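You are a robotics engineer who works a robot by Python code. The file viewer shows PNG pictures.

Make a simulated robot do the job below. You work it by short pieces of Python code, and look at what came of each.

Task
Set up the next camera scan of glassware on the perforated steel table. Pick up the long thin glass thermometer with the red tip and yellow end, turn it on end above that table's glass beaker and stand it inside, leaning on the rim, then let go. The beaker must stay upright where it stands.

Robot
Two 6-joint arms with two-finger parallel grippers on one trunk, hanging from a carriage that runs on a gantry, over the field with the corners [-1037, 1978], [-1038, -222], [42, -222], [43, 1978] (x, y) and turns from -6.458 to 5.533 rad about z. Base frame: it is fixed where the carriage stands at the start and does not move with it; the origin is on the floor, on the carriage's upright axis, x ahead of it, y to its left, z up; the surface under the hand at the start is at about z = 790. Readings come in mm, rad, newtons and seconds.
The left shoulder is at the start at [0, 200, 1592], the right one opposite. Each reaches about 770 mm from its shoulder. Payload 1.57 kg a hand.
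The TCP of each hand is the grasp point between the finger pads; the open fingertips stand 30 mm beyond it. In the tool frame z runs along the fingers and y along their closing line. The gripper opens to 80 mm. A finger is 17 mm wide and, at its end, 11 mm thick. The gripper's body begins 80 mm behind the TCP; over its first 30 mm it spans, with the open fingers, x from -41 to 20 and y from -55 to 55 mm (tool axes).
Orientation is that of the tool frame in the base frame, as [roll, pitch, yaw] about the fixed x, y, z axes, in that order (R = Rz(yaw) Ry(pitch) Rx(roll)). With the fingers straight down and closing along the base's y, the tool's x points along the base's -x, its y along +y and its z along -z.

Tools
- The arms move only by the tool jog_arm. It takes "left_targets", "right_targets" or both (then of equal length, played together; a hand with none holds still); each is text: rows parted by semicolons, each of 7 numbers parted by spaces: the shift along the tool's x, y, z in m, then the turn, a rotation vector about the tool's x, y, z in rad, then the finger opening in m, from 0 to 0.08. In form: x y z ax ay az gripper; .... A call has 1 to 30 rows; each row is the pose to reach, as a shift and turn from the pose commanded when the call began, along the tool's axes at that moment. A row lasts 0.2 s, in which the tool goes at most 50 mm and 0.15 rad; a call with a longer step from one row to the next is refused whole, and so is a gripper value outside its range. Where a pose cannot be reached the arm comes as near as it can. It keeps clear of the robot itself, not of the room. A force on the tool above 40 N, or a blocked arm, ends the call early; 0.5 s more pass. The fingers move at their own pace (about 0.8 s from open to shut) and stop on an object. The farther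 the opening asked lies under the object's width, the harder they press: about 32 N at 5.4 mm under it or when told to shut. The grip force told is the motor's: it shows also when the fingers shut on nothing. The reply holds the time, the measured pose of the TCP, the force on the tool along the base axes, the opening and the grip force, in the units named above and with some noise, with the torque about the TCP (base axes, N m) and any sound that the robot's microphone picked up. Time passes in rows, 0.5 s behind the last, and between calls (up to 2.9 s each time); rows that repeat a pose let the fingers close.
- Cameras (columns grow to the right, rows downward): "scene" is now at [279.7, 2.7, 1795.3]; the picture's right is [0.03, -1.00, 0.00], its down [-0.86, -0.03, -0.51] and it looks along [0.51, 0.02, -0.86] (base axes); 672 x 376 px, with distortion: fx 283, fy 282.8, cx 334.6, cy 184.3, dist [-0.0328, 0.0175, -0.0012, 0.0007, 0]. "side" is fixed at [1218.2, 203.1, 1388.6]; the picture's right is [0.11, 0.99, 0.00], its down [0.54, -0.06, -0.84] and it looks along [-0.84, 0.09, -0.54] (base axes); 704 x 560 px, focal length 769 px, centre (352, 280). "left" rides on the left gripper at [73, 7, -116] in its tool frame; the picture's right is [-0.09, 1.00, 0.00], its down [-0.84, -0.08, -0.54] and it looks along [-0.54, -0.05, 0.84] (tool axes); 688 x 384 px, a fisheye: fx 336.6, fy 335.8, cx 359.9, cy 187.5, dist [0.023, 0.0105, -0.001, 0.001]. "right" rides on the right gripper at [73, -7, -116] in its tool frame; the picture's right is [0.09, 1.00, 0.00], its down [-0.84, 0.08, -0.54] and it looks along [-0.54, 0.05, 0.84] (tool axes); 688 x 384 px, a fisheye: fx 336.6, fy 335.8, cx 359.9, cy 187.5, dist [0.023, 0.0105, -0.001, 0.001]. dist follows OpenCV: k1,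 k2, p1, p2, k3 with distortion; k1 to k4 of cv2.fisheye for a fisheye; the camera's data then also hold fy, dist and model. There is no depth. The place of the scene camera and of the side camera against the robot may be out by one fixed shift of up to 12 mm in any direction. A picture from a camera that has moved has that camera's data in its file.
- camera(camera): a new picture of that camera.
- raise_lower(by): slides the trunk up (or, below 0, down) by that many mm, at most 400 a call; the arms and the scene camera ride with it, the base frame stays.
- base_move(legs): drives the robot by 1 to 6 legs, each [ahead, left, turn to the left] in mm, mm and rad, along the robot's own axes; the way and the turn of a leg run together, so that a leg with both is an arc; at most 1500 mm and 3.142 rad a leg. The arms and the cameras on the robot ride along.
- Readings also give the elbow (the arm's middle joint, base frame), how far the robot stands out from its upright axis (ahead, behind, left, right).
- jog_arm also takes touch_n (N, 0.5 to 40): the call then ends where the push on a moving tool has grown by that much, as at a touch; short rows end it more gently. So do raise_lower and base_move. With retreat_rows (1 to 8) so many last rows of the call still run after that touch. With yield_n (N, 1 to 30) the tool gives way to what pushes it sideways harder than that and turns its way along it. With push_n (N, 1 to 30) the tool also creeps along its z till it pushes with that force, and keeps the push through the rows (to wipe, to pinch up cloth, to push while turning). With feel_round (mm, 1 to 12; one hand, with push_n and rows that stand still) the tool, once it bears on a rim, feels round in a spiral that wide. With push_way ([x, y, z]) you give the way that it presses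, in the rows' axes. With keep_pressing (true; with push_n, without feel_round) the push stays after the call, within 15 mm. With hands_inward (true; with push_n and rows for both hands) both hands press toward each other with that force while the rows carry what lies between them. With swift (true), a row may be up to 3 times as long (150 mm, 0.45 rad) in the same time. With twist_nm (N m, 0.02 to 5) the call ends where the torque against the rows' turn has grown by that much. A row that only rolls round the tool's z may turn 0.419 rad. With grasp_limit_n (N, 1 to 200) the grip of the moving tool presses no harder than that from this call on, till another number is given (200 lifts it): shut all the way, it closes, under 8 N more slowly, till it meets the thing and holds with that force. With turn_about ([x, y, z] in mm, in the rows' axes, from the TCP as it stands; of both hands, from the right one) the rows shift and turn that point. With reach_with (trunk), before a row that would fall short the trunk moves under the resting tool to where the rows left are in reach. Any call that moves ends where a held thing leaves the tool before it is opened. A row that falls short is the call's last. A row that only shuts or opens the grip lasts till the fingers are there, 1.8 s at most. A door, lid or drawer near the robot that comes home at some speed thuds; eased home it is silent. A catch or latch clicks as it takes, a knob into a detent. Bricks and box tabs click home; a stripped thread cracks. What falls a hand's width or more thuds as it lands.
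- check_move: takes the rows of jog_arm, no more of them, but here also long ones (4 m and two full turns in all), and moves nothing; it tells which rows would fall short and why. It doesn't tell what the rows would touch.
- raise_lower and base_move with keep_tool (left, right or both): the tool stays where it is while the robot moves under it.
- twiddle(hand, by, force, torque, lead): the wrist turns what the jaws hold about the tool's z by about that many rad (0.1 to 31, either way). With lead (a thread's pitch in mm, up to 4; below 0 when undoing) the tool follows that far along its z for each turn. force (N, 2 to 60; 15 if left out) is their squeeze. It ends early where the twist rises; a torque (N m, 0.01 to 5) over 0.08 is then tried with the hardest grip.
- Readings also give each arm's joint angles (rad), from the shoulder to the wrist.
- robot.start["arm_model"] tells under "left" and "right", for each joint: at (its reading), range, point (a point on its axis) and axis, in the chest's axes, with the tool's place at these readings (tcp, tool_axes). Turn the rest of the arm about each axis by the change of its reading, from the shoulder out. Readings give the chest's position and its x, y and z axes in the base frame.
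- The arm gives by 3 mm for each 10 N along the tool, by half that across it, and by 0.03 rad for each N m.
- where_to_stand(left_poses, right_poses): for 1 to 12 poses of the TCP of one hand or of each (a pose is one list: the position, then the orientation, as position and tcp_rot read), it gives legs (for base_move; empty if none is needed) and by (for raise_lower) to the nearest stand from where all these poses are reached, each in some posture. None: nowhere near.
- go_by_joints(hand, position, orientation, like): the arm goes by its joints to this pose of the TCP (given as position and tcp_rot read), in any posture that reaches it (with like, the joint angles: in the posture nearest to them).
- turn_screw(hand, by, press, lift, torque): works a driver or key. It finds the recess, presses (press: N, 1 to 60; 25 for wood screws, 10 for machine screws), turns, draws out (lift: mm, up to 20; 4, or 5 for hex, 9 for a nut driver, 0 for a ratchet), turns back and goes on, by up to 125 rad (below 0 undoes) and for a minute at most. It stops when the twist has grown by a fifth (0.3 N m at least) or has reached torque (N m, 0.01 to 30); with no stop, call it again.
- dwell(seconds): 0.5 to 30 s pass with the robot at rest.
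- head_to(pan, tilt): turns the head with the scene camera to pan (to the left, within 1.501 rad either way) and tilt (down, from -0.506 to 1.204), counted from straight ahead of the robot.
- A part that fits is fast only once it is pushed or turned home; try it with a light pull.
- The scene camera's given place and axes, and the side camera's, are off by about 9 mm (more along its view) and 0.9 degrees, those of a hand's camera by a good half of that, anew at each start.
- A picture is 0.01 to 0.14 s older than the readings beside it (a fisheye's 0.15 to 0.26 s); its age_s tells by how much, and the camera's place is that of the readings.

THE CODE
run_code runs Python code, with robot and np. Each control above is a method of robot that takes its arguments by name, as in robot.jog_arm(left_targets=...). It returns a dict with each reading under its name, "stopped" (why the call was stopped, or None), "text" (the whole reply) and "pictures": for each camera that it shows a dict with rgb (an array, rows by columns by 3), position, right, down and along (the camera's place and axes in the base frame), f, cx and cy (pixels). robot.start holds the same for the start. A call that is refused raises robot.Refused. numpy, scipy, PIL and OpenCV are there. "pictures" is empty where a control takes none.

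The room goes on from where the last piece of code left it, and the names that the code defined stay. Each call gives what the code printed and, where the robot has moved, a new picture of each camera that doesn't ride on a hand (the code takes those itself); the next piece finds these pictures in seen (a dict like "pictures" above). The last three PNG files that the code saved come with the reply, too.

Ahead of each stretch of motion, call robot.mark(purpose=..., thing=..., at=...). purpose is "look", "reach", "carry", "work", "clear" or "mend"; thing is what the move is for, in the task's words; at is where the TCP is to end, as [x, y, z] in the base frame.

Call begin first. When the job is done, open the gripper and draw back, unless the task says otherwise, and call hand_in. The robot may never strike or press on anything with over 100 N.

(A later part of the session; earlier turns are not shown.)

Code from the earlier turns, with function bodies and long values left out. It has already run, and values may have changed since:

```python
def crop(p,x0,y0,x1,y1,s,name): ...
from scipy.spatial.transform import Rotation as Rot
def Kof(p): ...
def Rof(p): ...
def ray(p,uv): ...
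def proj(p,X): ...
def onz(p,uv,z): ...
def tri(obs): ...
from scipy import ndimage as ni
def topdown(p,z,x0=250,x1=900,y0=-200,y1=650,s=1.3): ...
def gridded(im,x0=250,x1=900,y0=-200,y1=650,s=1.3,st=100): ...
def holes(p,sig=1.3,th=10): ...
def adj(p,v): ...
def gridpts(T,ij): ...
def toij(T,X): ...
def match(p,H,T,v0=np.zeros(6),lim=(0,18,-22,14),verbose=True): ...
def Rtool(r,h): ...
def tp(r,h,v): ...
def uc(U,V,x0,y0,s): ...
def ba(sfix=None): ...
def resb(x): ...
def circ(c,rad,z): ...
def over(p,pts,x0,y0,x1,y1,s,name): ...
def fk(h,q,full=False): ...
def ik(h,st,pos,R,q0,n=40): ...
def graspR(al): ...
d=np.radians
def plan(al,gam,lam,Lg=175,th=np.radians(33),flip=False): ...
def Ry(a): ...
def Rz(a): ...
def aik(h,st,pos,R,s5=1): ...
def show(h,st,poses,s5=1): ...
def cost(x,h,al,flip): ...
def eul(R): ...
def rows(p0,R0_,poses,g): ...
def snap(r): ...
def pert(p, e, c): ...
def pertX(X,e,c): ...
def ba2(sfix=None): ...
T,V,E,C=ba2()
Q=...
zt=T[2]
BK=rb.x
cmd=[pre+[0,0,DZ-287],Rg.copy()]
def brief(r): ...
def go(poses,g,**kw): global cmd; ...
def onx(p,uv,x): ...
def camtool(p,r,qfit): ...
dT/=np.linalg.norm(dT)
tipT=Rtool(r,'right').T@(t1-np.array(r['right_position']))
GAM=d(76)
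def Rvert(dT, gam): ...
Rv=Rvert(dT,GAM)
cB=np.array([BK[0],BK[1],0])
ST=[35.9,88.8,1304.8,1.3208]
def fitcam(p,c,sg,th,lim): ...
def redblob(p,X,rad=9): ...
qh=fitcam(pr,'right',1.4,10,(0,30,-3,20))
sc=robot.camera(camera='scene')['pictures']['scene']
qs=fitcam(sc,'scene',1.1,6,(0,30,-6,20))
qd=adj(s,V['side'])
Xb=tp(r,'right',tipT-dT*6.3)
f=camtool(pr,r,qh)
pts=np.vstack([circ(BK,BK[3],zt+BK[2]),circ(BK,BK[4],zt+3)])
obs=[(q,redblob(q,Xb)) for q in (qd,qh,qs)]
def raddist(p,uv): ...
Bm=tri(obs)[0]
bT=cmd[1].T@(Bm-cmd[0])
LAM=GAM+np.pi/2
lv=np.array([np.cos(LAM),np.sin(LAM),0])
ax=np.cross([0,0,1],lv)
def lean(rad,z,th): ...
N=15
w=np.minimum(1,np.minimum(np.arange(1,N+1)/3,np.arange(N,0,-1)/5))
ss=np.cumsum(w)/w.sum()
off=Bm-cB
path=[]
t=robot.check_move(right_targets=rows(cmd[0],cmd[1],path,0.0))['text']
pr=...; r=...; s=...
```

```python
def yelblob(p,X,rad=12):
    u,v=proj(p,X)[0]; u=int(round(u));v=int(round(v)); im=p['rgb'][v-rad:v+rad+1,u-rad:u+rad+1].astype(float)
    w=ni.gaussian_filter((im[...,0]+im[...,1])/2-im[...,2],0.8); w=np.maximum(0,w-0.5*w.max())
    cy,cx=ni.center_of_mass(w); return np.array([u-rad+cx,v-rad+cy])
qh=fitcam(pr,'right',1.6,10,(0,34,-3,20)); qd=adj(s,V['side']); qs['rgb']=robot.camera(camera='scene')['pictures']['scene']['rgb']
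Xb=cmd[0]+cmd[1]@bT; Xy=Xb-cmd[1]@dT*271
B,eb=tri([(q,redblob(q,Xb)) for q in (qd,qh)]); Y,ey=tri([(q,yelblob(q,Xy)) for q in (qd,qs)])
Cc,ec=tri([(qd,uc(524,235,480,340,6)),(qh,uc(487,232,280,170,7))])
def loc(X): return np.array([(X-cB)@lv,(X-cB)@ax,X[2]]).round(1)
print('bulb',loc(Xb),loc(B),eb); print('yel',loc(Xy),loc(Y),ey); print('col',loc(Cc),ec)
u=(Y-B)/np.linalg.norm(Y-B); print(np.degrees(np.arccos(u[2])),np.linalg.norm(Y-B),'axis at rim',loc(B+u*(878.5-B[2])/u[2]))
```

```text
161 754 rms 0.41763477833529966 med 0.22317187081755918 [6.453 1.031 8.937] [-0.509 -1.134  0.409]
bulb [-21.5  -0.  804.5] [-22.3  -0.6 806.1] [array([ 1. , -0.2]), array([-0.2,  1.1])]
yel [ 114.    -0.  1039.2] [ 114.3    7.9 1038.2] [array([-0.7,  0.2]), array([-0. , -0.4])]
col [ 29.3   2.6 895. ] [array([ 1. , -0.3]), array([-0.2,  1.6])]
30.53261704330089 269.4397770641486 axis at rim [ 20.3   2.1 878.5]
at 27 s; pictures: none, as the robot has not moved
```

```python
dz=np.cumsum([1.5,1.2,1.0]+[0.65]*10)
path=[]
for k,z in enumerate(dz):
    f=min(1,z/5); path.append(lean(-21.5-1.2*f,804.5-z,d(30+0.7*f)))
robot.mark(purpose='carry',thing='glass thermometer',at=[float(v) for v in path[-3][0]])
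p_before=np.array(r['right_position'])
r=go(path,0.0,touch_n=1.5)
pr,s=snap(r); crop(s,480,340,640,520,6,'a.png'); crop(pr,280,170,420,310,7,'b.png')
def meas():
    qh=fitcam(pr,'right',1.6,10,(0,34,-3,20)); qd=adj(s,V['side']); qs['rgb']=robot.camera(camera='scene')['pictures']['scene']['rgb']
    Xb=cmd[0]+cmd[1]@bT; Xy=Xb-cmd[1]@dT*271
    B,eb=tri([(q,redblob(q,Xb)) for q in (qd,qh)]); Y,ey=tri([(q,yelblob(q,Xy)) for q in (qd,qs)])
    print('bulb',loc(Xb),loc(B),eb); print('yel',loc(Xy),loc(Y),ey)
    u=(Y-B)/np.linalg.norm(Y-B); print(np.degrees(np.arccos(u[2])),np.linalg.norm(Y-B),'axis at rim',loc(B+u*(878.5-B[2])/u[2]))
    over(qd,pts,480,340,640,520,6,'a.png')
meas()
```

```text
stopped stopped in row 8 (right hand): the force on the tool changed by as much as was asked; the commanded pose now lies on the row's line, as far along as the tool got {'t': 28.8, 'right_position': [634.9, 453.9, 955.4], 'right_tcp_rot': [2.246, -0.86, 2.086], 'right_ft_force': [0.8, 0.6, 0.1], 'right_wrist_torque': [0.01, -0.08, -0.01], 'right_gripper_width': 9.6, 'right_finger_force': 14.2, 'right_joint angles': [0.667, 0.396, 0.0, 1.354, -2.562, 0.719, -1.223], 'right_elbow': [344.5, 128.1, 1038.9], 'chest position': [36.0, 88.9, 1304.8]}
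138 745 rms 0.36938244156360445 med 0.2121309105822604 [2.932 1.212 8.863] [-0.575 -0.632  0.246]
bulb [-22.4  -0.2 800.2] [-23.8  -1.4 802.1] [array([ 2.1, -0.4]), array([-0.3,  2.2])]
yel [ 115.2   -1.1 1033.7] [ 115.5    7.1 1032.4] [array([-0.9,  0.3]), array([-0.1, -0.5])]
31.22302251215368 269.25148771123827 axis at rim [ 22.4   1.4 878.5]
at 29 s; pictures: scene, side, b.png, a.png
```

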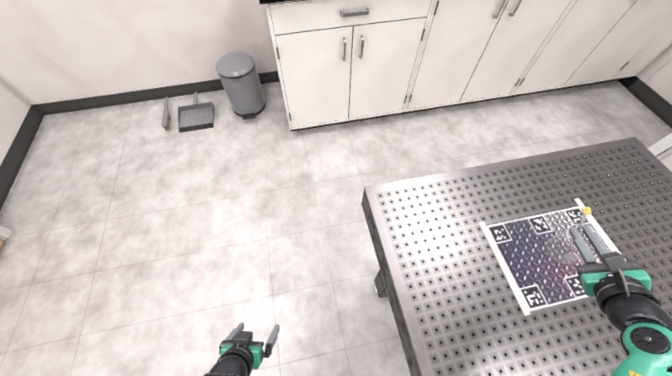

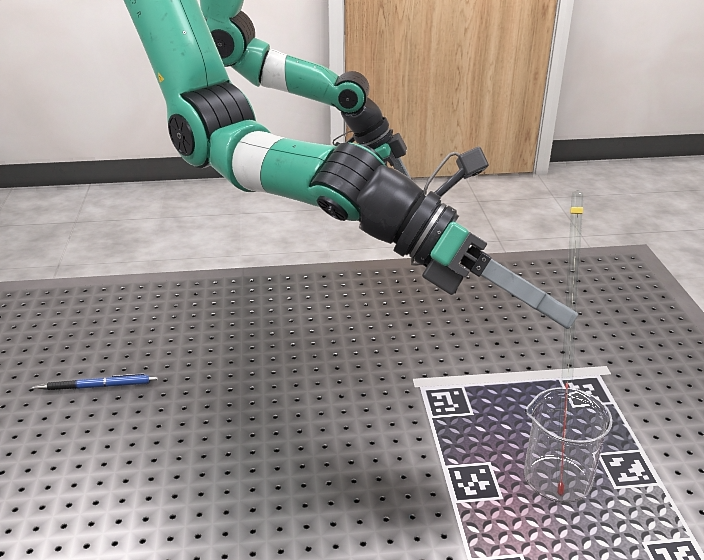

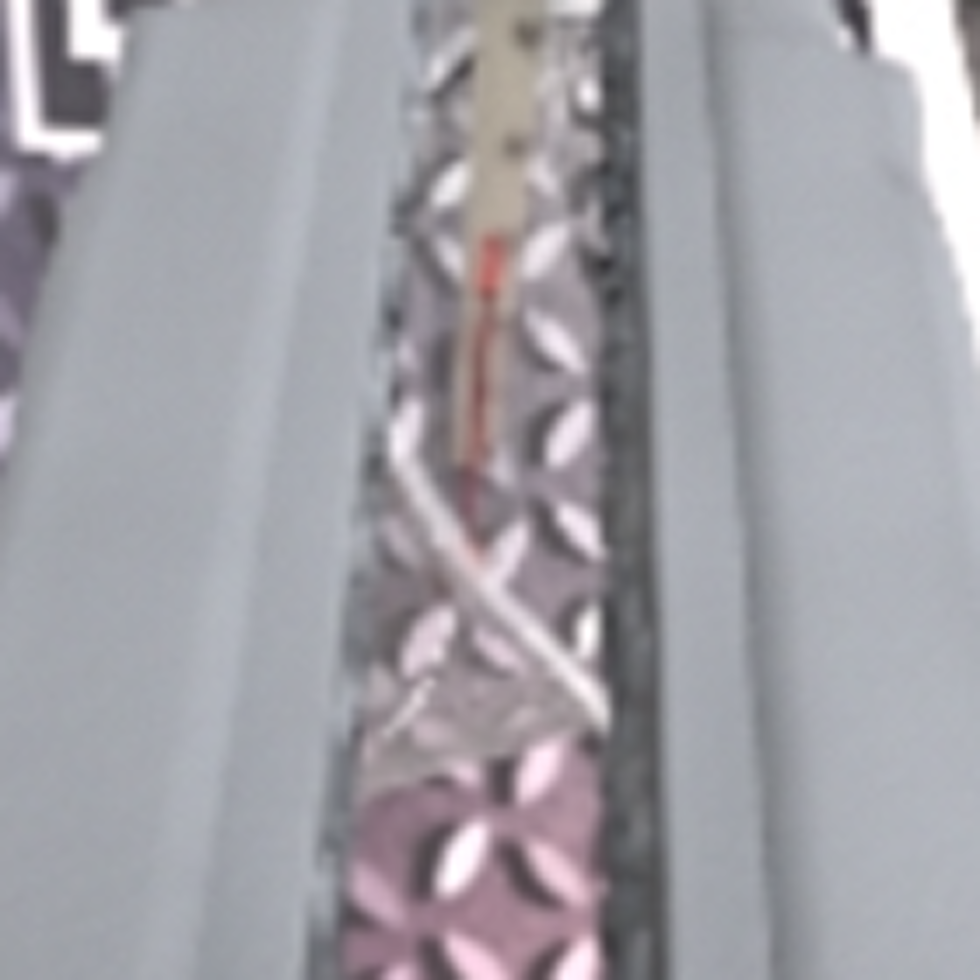

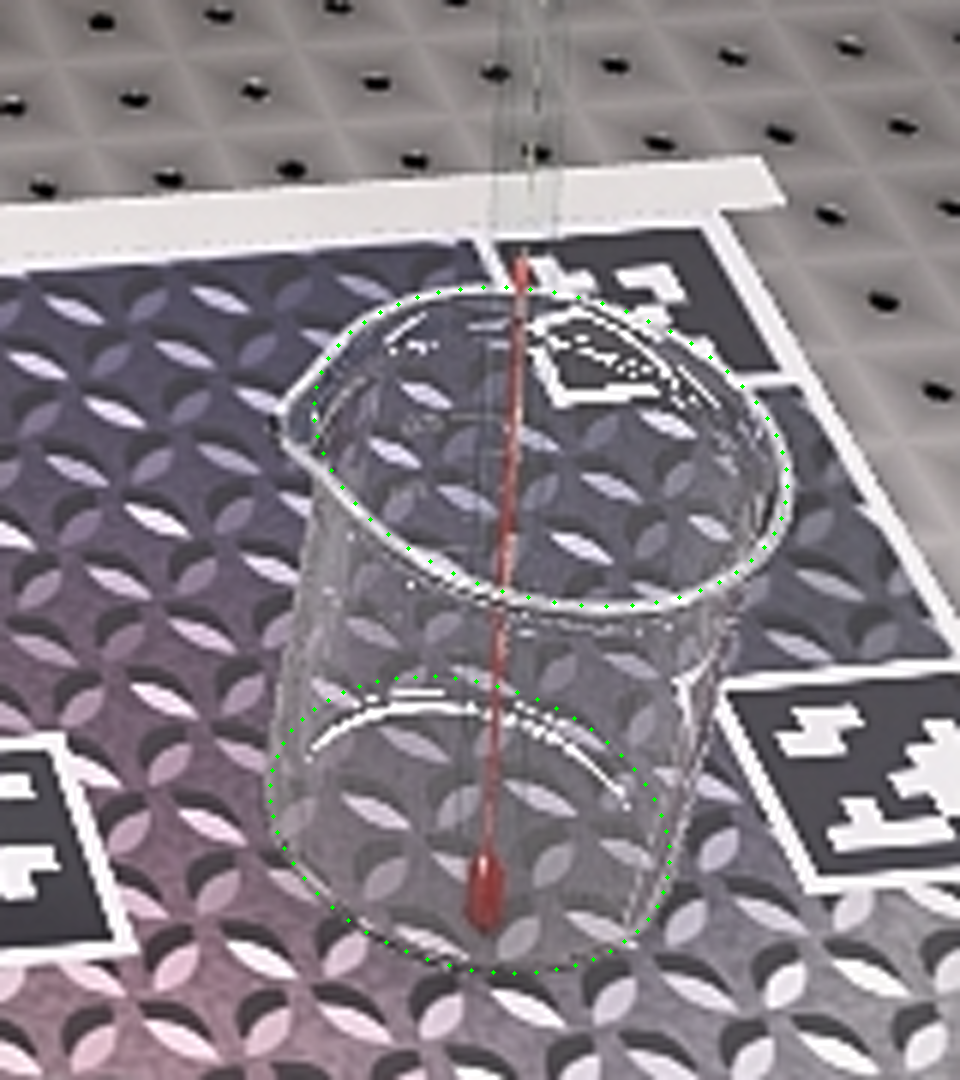

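```python
piv=cmd[0]+cmd[1]@bT
def about(a):
    Ra=Rot.from_rotvec(ax*a).as_matrix(); return (piv+Ra@(cmd[0]-piv),Ra@cmd[1])
pa=[about(d(a)) for a in (0.5,0.9,1.2)]
robot.mark(purpose='carry',thing='glass thermometer',at=[float(v) for v in pa[-1][0]])
r=go(pa,0.0)
pr,s=snap(r); meas()
robot.mark(purpose='clear',thing='glass thermometer',at=[float(v) for v in cmd[0]])
r=go([tuple(cmd)]*4,[0.015,0.021,0.029,0.042])
pr,s=snap(r); meas(); crop(pr,180,60,540,350,3,'b.png')
```

```text
stopped None {'t': 29.8, 'right_position': [631.2, 453.9, 952.6], 'right_tcp_rot': [2.225, -0.844, 2.101], 'right_ft_force': [0.3, 0.4, -0.2], 'right_wrist_torque': [-0.02, -0.02, -0.01], 'right_gripper_width': 9.6, 'right_finger_force': 14.9, 'right_joint angles': [0.654, 0.384, 0.0, 1.363, -2.58, 0.703, -1.225], 'right_elbow': [344.5, 129.2, 1037.1], 'chest position': [35.9, 88.8, 1304.8]}
133 747 rms 0.3491093558969324 med 0.21767247973677684 [5.236 0.915 9.625] [-0.538 -0.871  0.321]
bulb [-22.4  -0.2 800.2] [-22.7  -0.8 802. ] [array([ 1.2, -0.2]), array([-0.2,  1.3])]
yel [ 120.1   -1.1 1030.7] [ 121.2    6.8 1030.1] [array([-0.9,  0.3]), array([-0. , -0.5])]
32.27984317953575 269.80896122302624 axis at rim [ 25.6   1.7 878.5]
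stopped None {'t': 31.1, 'right_position': [631.1, 453.9, 952.6], 'right_tcp_rot': [2.226, -0.845, 2.103], 'right_ft_force': [0.6, -0.5, 0.0], 'right_mean force': [-0.07, -0.03, 0.01], 'right_wrist_torque': [0.02, -0.03, 0.03], 'right_gripper_width': 41.6, 'right_finger_force': 0.0, 'right_joint angles': [0.654, 0.384, 0.0, 1.363, -2.578, 0.703, -1.225], 'right_elbow': [344.5, 129.2, 1037.1], 'chest position': [35.9, 88.9, 1304.8]}
130 785 rms 0.40268279856886435 med 0.17926434920940082 [ 3.778  2.431 10.147] [-0.45  -0.686  0.291]
bulb [-22.4  -0.2 800.2] [-24.   -3.3 801.9] [array([ 3.7, -0.8]), array([-0.6,  4. ])]
yel [ 120.1   -1.1 1030.7] [ 123.4    7.  1026.5] [array([-1.1,  0.4]), array([-0.1, -0.6])]
33.330528777755774 268.9305737946858 axis at rim [ 26.3   0.2 878.5]
at 31 s; pictures: scene, side, a.png, b.png
```

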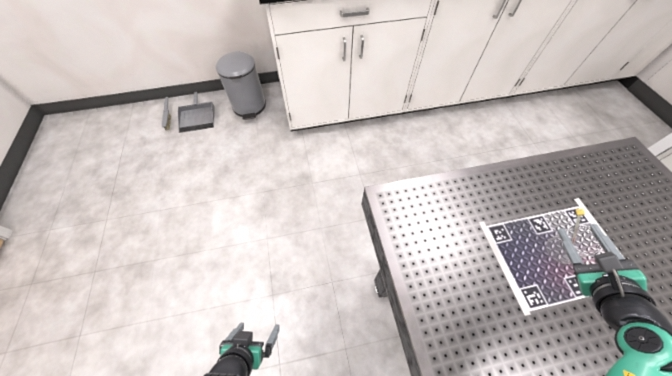

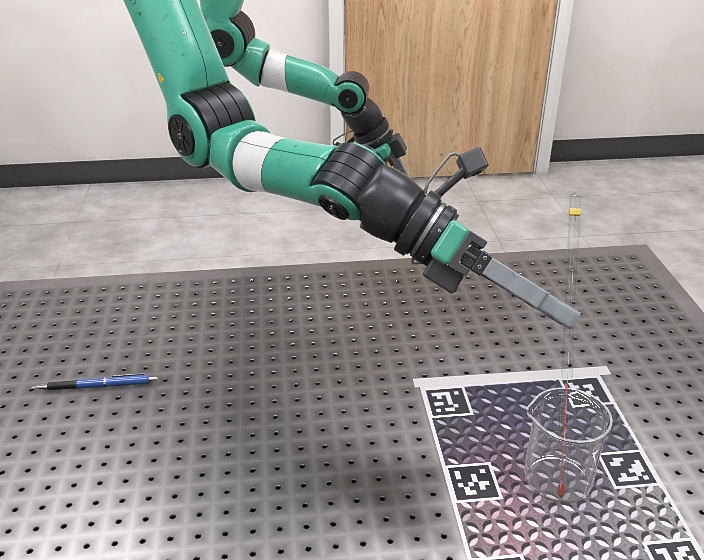

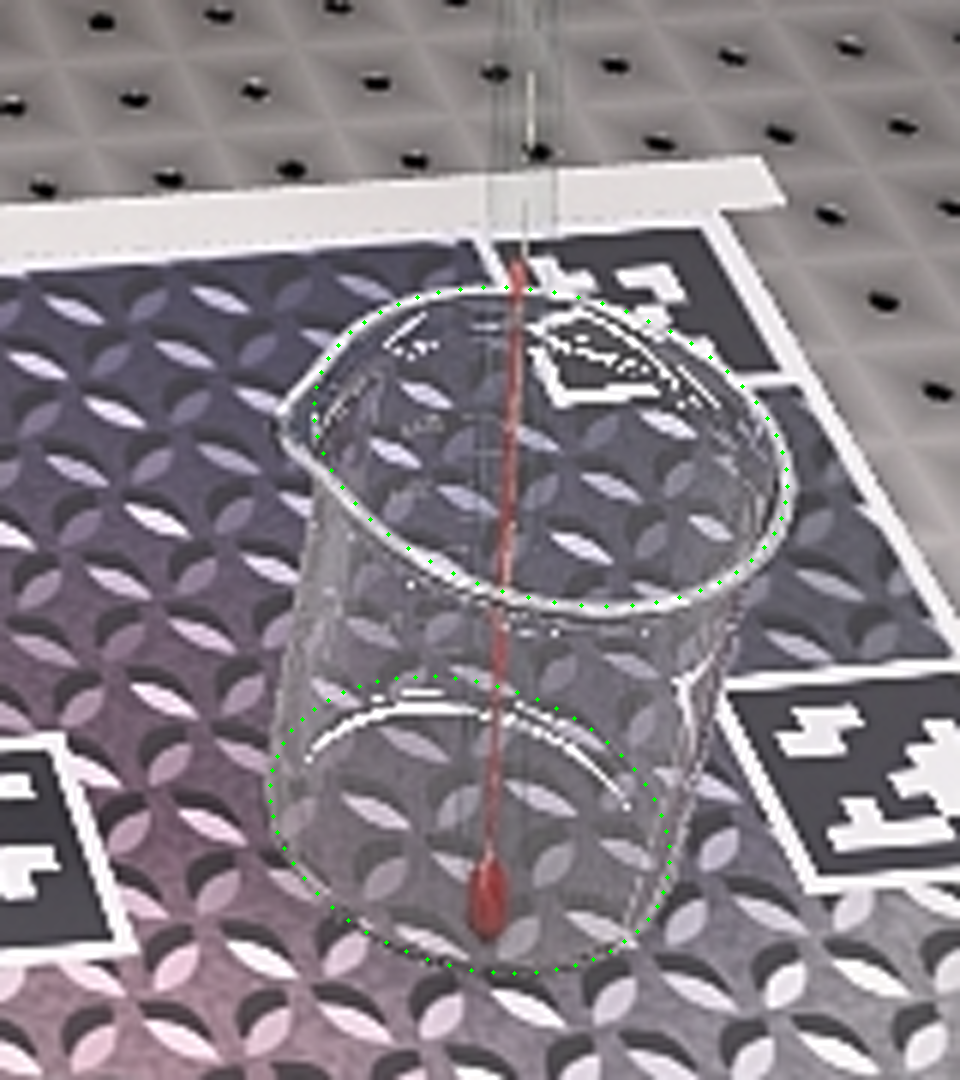

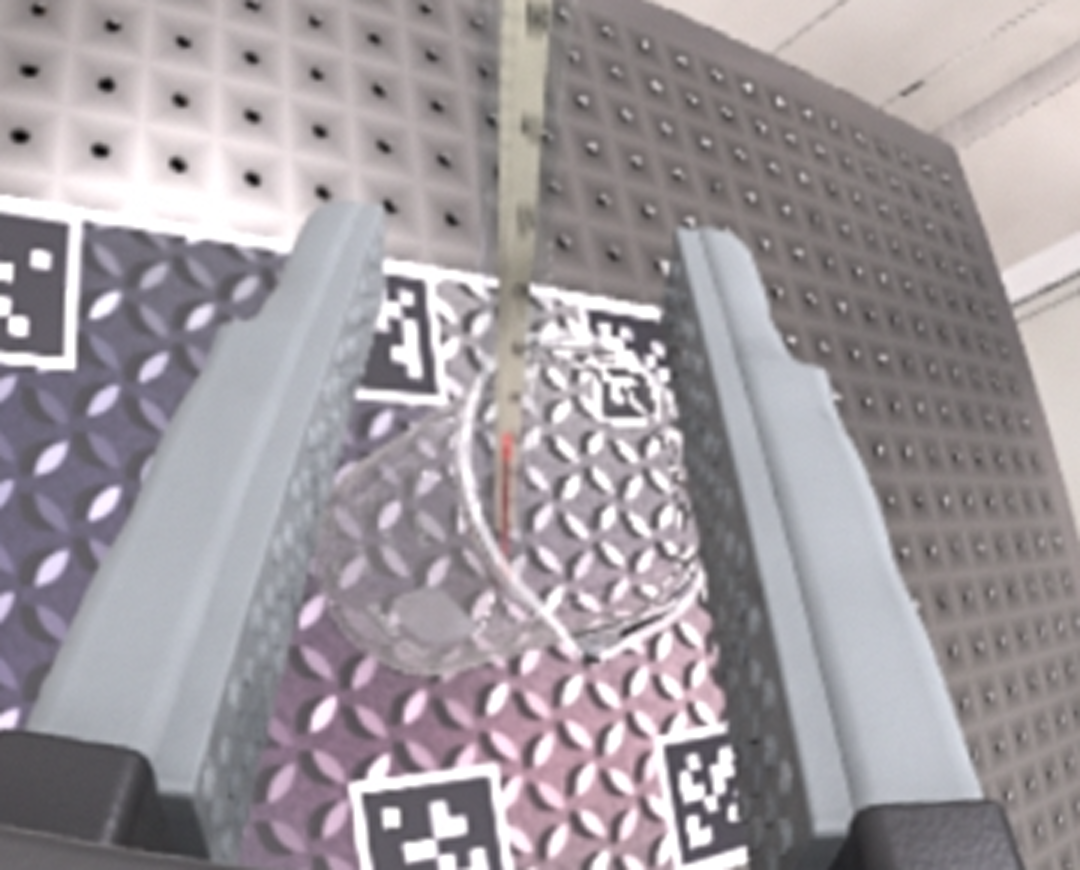

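```python
fs=[0.06,0.18,0.36,0.56,0.76,0.92,1]
path=[(cmd[0]-cmd[1][:,2]*140*f+np.array([0,0,15*f*f]),cmd[1]) for f in fs]; g=[0.05,0.06,0.07,0.08,0.08,0.08,0.08]
t=robot.check_move(right_targets=rows(cmd[0],cmd[1],path,g))['text']; print(t,aik('right',ST,*path[-1]))
if t.startswith('every row'):
    robot.mark(purpose='clear',thing='glass thermometer',at=[float(v) for v in path[-1][0]])
    Xb=cmd[0]+cmd[1]@bT; Xy=Xb-cmd[1]@dT*271; s_old=s
    r=go(path,g)
    pr,s=snap(r); qd=adj(s,V['side']); qs['rgb']=robot.camera(camera='scene')['pictures']['scene']['rgb']
    qo=adj(s_old,V['side']); print('side px before/after',redblob(qo,Xb),redblob(qd,Xb),yelblob(qo,Xy),yelblob(qd,Xy))
    qh=fitcam(pr,'right',1.6,10,(0,34,-8,20))
    B,eb=tri([(q,redblob(q,Xb,7)) for q in (qd,qh)]); Y,ey=tri([(q,yelblob(q,Xy)) for q in (qd,qs)])
    u=(Y-B)/np.linalg.norm(Y-B); print(loc(B),eb,loc(Y),ey,np.degrees(np.arccos(u[2])),'axis at rim',loc(B+u*(878.5-B[2])/u[2]))
    over(qd,pts,480,340,640,520,6,'a.png'); crop(pr,200,0,520,280,3,'b.png'); crop(qs,520,190,640,300,7,'c.png')
```

```text
every row is in reach (array([ 0.834,  0.079,  2.114, -2.579,  1.167, -1.107]), np.float64(327.96746346718794), array([ 279.959,   66.209, 1005.502]), array([ 466.021,  164.597, 1115.449]))
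stopped None {'t': 33.0, 'right_position': [566.9, 342.4, 1023.5], 'right_tcp_rot': [2.215, -0.85, 2.107], 'right_ft_force': [1.0, -0.3, 0.0], 'right_wrist_torque': [0.0, -0.02, 0.02], 'right_gripper_width': 79.9, 'right_finger_force': 0.0, 'right_joint angles': [0.84, 0.07, 0.0, 2.119, -2.569, 1.157, -1.114], 'right_elbow': [277.0, 64.6, 1004.1], 'chest position': [35.9, 88.9, 1304.8]}
side px before/after [561.093 488.579] [561.099 488.554] [575.413 211.33 ] [575.396 211.323]
248 905 rms 0.3256705003285564 med 0.18045681766372468 [ 2.359 -0.953 14.163] [-0.707 -0.545  0.231]
[-24.7  -0.3 801.5] [array([ 0.6, -0.3]), array([-0. ,  0.5])] [ 123.4    7.  1026.6] [array([-1.1,  0.4]), array([-0.1, -0.6])] 33.370460856571555 axis at rim [ 26.    2.2 878.5]
at 33 s; pictures: scene, side, a.png, b.png, c.png
```

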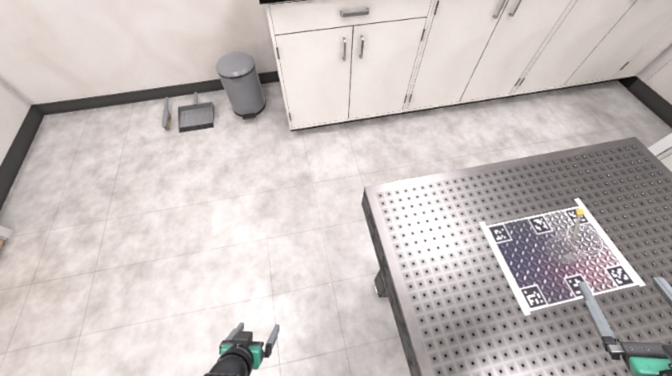

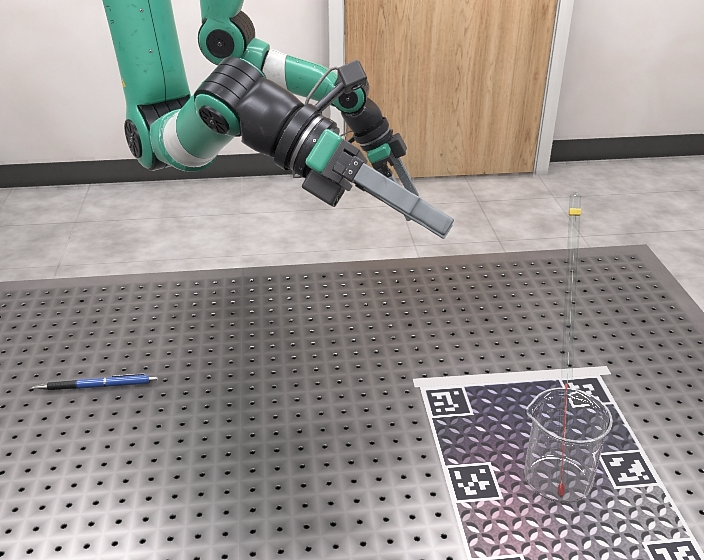

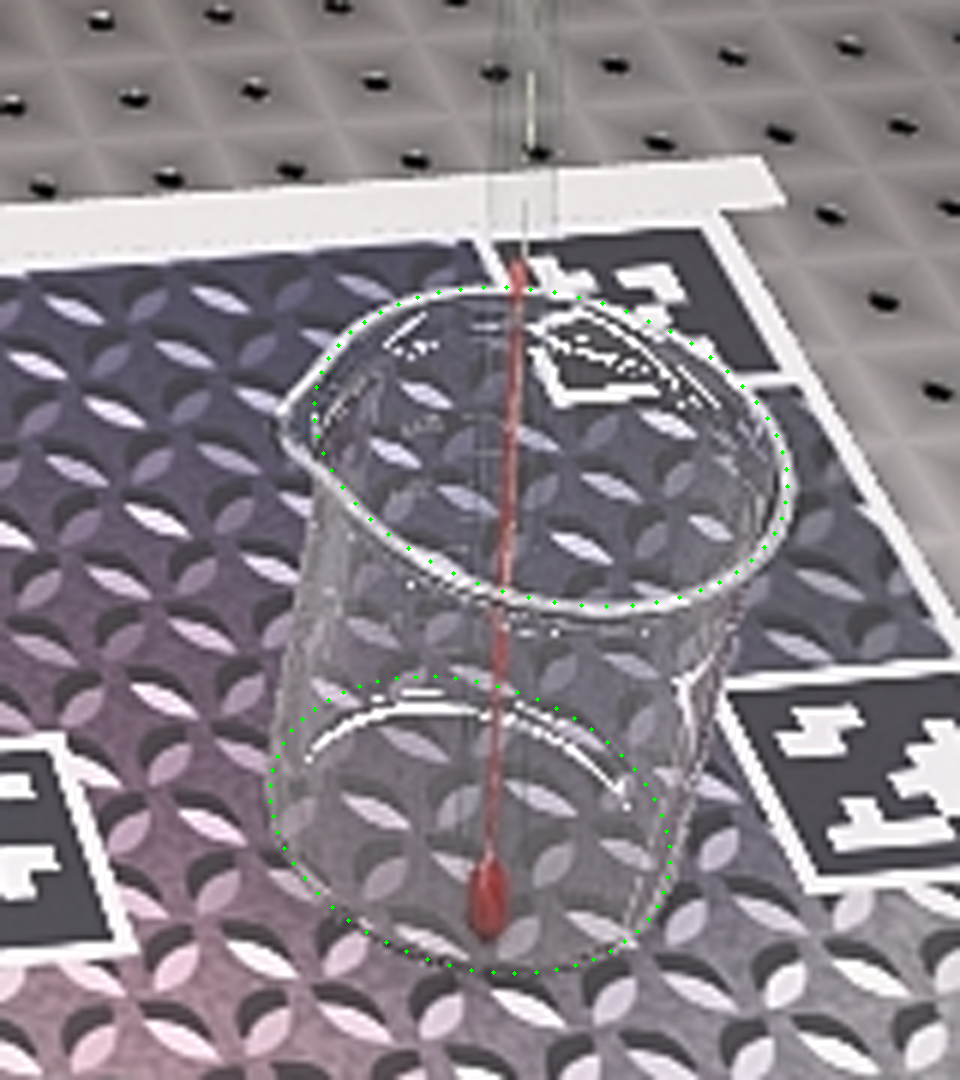

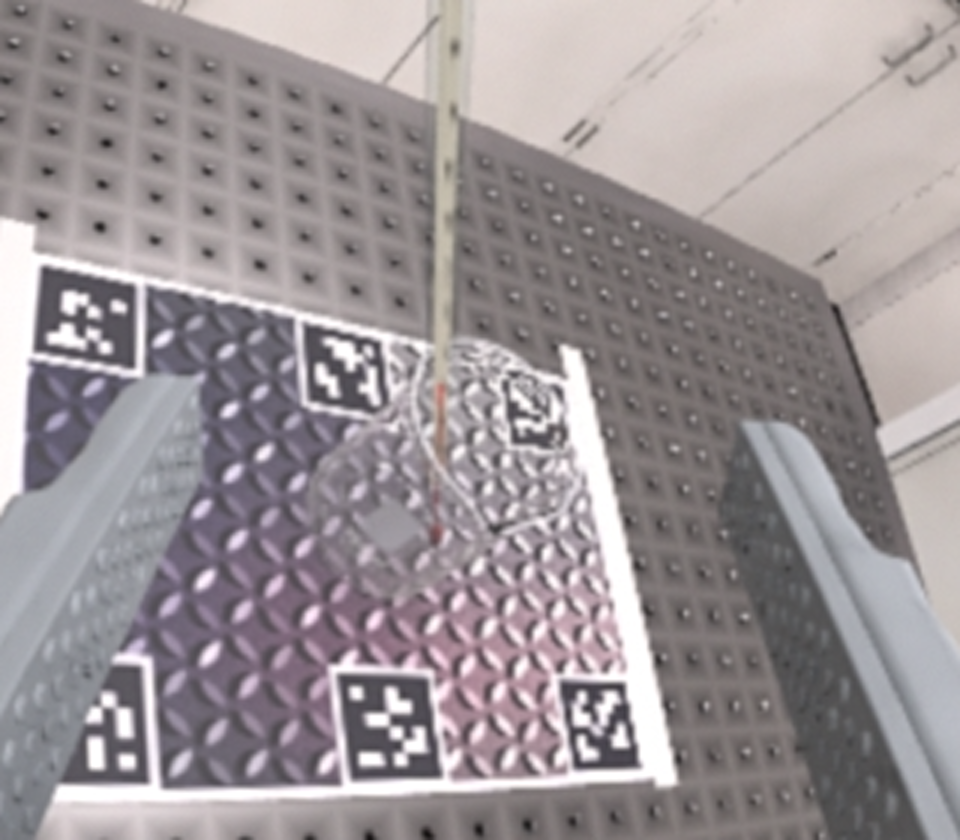

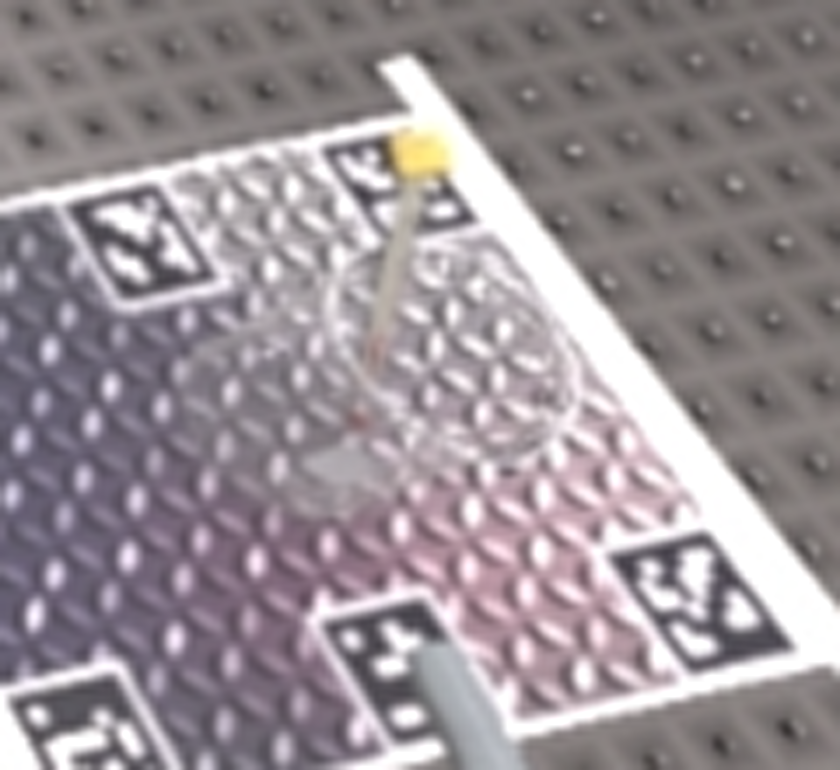

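Request:
hand_in()

```text
Handed in.
```

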